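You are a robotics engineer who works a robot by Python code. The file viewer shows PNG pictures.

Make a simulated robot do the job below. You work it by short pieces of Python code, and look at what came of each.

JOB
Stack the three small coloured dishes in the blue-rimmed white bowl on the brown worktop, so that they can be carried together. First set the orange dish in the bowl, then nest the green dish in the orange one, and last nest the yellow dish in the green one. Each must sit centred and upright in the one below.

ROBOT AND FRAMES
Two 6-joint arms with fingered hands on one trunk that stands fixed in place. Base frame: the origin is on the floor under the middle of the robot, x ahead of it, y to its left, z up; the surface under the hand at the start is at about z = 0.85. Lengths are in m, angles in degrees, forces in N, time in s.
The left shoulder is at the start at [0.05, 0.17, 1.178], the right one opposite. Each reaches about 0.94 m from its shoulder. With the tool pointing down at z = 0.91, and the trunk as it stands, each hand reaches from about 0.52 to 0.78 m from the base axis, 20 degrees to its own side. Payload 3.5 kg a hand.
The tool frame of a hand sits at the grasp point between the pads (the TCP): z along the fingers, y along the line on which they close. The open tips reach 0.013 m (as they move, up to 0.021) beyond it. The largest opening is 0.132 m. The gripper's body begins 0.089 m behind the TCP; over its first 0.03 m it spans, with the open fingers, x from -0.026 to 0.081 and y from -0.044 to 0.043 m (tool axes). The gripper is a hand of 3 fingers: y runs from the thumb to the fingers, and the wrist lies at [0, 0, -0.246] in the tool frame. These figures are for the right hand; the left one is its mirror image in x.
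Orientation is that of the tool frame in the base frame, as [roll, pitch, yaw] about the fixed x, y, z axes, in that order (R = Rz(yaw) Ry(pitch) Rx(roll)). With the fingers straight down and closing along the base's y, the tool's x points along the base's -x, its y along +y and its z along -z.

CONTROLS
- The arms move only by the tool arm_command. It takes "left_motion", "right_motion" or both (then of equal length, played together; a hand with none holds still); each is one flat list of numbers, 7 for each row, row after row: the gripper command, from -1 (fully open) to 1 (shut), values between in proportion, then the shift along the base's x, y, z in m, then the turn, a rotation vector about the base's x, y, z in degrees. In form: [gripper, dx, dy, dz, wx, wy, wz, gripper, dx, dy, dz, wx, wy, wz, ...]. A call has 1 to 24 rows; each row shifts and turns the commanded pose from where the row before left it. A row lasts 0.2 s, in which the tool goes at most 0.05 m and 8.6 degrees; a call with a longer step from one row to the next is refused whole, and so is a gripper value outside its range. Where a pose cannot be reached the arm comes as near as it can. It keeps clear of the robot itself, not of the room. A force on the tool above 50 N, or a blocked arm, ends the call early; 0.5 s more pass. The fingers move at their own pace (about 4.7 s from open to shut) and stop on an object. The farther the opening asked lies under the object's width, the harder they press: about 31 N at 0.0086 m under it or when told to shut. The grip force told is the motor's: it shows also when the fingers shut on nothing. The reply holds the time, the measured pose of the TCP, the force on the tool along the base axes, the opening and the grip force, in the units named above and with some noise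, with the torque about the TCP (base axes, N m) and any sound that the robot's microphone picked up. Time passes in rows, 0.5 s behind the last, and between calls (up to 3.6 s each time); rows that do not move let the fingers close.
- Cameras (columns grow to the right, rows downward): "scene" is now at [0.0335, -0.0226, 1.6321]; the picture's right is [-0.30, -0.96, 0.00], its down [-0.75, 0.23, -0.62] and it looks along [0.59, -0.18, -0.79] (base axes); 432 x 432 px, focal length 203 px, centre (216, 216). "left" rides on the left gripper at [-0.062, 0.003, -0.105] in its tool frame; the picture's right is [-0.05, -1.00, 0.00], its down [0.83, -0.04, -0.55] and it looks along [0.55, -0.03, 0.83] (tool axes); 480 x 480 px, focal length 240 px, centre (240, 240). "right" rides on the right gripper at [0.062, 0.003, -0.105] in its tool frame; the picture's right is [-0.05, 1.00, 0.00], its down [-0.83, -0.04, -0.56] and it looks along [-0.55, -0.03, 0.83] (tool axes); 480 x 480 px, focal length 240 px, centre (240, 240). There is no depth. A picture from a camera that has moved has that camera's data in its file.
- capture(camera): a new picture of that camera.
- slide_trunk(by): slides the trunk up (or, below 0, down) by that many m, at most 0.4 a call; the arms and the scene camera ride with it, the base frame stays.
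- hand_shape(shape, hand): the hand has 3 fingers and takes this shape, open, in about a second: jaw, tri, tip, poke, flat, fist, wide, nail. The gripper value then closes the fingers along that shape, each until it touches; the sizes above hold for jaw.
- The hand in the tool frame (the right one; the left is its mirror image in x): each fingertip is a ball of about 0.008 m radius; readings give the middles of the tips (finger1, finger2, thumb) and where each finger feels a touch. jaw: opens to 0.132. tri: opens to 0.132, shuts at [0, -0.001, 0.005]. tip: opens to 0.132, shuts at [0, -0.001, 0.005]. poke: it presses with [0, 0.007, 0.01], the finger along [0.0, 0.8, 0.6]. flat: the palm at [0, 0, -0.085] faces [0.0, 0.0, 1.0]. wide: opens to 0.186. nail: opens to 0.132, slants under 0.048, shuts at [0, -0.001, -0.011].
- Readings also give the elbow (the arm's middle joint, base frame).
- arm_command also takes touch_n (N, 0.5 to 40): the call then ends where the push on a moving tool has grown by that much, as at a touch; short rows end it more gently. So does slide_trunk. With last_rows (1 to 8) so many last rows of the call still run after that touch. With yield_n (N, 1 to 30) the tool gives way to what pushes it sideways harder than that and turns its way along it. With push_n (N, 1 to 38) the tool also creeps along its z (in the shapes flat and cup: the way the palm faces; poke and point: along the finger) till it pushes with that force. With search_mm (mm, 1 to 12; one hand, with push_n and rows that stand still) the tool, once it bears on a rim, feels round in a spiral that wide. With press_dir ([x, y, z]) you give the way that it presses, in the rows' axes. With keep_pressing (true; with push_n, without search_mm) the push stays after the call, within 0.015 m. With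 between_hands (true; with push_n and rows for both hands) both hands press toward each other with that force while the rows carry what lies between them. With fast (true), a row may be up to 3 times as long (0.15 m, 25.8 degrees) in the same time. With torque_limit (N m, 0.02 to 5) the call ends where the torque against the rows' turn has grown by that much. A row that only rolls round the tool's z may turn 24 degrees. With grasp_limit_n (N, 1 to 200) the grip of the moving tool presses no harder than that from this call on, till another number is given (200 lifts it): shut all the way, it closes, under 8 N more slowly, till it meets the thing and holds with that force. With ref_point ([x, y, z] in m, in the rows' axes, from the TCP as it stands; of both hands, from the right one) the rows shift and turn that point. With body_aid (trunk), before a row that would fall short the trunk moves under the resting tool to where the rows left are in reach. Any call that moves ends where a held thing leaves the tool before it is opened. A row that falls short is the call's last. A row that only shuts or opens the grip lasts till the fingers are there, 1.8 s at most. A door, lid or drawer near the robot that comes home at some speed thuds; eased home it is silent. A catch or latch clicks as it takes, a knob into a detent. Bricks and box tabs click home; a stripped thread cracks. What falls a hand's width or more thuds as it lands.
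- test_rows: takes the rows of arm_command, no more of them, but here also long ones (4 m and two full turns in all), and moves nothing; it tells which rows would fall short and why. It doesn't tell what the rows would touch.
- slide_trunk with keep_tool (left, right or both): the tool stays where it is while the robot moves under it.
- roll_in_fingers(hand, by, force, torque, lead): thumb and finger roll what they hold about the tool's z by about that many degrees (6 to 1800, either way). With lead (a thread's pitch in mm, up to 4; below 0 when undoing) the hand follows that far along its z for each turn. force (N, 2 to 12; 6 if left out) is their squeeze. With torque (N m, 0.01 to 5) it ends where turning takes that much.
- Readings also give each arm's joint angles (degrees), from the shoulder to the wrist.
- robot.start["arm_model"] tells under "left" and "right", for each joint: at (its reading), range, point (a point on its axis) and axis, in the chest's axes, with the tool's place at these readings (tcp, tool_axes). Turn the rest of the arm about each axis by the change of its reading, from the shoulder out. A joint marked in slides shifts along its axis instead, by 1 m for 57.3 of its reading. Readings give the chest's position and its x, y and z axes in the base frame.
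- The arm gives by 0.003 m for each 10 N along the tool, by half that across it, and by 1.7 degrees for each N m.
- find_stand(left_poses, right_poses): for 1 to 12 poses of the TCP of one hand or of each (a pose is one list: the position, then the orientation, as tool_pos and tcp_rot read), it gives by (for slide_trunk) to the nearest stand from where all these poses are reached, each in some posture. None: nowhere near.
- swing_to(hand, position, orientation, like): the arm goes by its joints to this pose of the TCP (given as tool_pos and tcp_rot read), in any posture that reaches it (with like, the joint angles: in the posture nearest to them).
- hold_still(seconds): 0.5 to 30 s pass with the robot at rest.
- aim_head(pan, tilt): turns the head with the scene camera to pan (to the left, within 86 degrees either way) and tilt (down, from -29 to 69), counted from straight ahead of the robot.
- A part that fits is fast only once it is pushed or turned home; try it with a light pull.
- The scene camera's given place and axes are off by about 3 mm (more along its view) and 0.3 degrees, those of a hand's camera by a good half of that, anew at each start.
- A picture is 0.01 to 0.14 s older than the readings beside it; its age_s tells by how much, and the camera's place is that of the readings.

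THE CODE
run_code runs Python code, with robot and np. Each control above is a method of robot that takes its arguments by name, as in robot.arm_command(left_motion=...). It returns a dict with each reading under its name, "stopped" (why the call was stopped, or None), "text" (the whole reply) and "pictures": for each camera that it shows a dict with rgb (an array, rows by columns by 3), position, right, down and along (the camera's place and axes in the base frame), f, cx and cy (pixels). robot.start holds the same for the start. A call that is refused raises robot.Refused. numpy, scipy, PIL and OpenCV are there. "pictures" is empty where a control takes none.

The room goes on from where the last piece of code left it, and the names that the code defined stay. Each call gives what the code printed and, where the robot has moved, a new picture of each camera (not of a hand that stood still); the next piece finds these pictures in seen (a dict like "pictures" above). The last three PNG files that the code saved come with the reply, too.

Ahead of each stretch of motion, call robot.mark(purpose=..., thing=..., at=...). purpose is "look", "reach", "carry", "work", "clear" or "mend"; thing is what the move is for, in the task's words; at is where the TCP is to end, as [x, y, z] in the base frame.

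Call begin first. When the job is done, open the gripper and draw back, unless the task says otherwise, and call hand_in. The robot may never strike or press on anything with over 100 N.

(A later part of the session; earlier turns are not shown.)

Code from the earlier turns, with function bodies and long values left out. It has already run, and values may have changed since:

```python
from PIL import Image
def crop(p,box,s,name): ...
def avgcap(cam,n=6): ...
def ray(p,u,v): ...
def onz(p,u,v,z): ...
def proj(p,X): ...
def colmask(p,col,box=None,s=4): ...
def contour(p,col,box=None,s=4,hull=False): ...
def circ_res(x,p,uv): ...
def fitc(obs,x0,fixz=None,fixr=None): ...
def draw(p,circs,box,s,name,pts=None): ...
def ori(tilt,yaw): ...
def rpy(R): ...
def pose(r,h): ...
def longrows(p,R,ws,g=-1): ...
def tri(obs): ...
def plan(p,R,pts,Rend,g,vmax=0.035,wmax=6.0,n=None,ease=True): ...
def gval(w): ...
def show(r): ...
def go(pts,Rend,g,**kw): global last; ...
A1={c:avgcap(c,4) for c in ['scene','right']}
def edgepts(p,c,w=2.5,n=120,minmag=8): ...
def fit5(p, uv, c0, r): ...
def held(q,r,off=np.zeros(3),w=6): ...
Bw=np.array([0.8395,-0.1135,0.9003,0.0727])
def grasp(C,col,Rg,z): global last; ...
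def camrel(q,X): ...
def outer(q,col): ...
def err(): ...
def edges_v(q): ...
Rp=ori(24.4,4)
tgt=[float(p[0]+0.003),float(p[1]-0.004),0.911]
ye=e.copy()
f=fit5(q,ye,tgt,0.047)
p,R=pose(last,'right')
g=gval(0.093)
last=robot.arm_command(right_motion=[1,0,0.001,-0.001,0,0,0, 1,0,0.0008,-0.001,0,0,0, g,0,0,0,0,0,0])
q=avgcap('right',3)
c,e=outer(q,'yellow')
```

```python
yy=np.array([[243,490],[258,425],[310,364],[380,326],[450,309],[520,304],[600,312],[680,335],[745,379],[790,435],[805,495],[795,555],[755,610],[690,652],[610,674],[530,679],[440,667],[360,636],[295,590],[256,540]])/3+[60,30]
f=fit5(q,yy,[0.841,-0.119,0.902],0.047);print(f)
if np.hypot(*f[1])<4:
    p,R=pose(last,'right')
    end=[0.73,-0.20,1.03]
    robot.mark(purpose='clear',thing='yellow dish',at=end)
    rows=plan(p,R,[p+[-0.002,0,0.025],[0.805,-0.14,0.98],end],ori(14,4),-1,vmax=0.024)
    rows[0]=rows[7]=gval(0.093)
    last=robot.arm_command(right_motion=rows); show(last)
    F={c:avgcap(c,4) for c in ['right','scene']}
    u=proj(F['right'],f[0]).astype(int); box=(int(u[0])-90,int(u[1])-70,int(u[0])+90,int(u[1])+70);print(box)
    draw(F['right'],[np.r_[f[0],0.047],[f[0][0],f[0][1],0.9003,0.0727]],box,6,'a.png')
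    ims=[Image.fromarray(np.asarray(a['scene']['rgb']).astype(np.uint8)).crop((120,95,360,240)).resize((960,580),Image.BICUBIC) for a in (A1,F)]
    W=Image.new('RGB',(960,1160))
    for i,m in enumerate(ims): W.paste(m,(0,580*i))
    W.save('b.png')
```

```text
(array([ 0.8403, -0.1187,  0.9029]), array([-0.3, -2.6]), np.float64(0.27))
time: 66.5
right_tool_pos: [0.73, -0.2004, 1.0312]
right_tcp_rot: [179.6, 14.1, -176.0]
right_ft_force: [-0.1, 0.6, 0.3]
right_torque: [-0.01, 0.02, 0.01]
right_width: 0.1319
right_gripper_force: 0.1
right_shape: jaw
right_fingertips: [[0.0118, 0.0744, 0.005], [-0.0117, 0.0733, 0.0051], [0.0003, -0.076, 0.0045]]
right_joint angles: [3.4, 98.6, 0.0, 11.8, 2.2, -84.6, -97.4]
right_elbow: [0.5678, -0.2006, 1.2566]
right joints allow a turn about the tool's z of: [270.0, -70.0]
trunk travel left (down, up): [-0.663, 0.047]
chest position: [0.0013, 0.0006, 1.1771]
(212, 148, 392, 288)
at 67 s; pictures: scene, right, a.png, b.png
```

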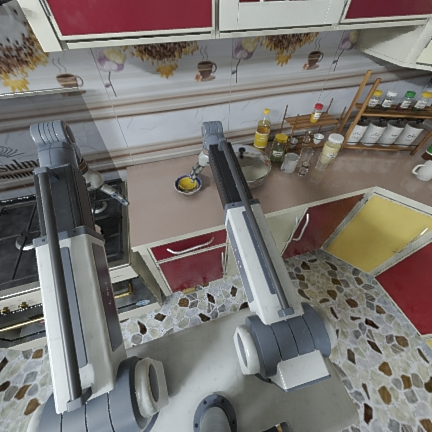

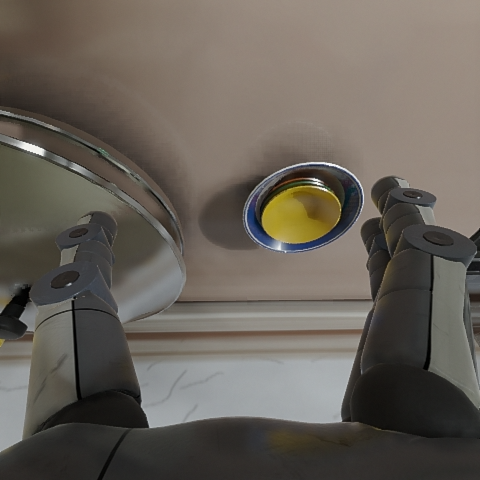

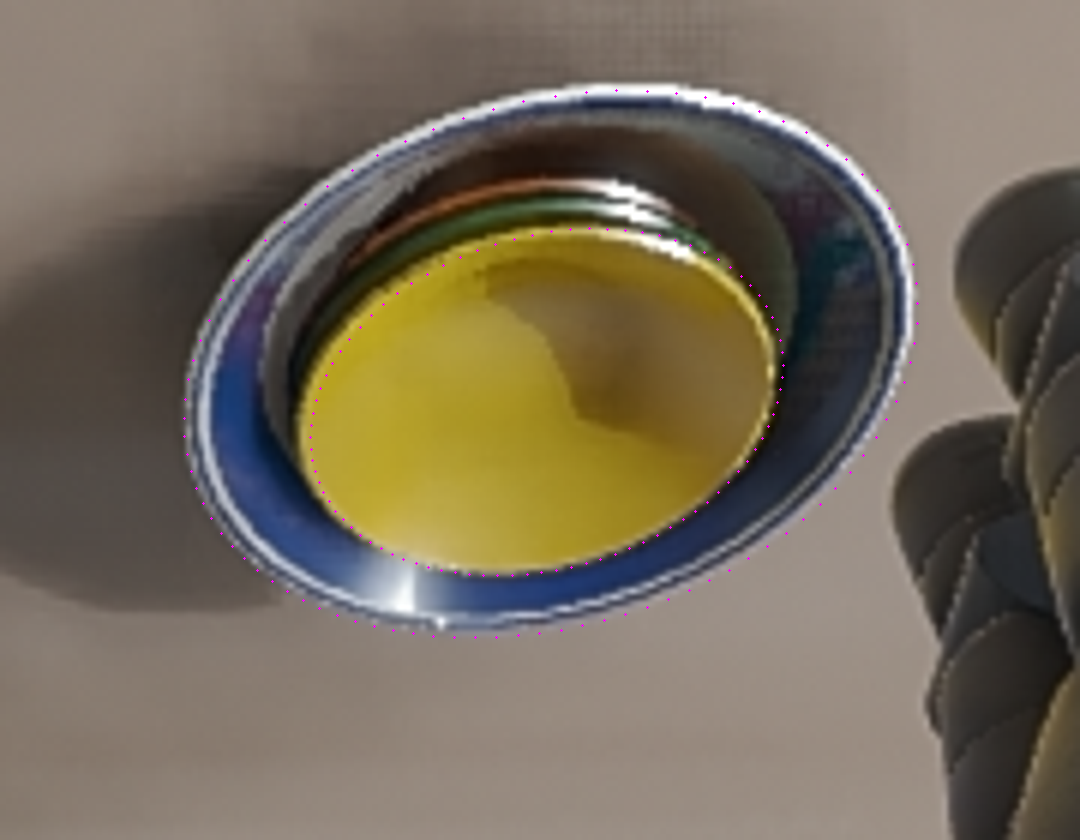

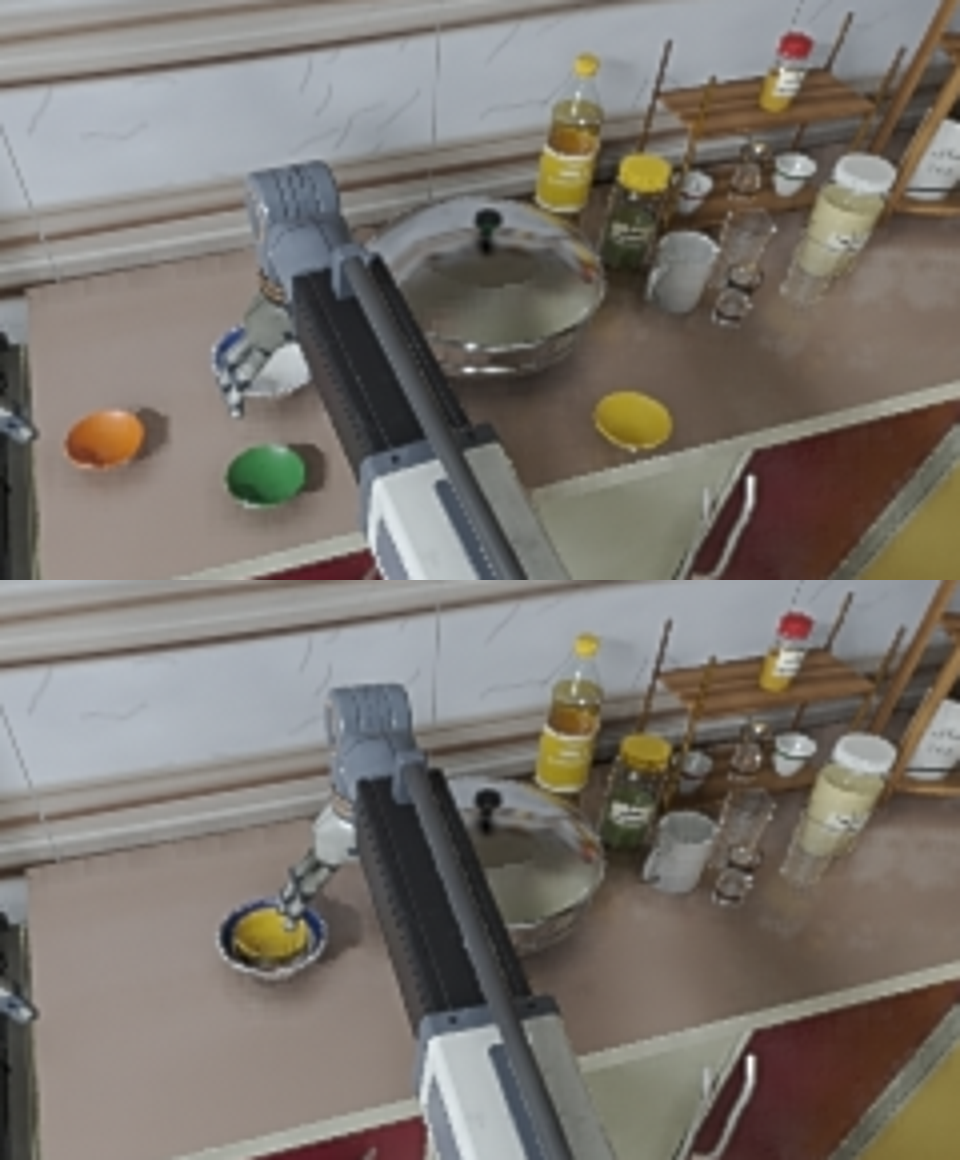

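```python
q=F['right']
e=edgepts(q,np.r_[f[0][0]-0.001,f[0][1]-0.001,f[0][2],0.047],w=2);print('yellow',fitc([(q,e)],np.r_[f[0],0.047],fixz=0.9025),fit5(q,e,f[0],0.047))
bb=np.array([[186,430],[205,325],[270,230],[380,150],[500,102],[620,83],[740,93],[840,145],[900,220],[914,300],[885,410],[810,500],[700,575],[580,620],[470,632],[350,608],[255,560],[202,495]])/6+[212,148]
print('bowl',fitc([(q,bb)],Bw,fixz=0.9003))
```

```text
yellow (array([ 0.84017211, -0.12051544,  0.9025    ,  0.04750291]), np.float64(0.4024465682850834)) (array([ 0.8392, -0.1211,  0.9035]), array([ 0.1, -2.2]), np.float64(0.17))
bowl (array([ 0.83804398, -0.11926843,  0.9003    ,  0.07189803]), np.float64(0.3221621215540661))
at 67 s; pictures: none, as the robot has not moved
```

Request:
hand_in()

```text
Handed in.
```

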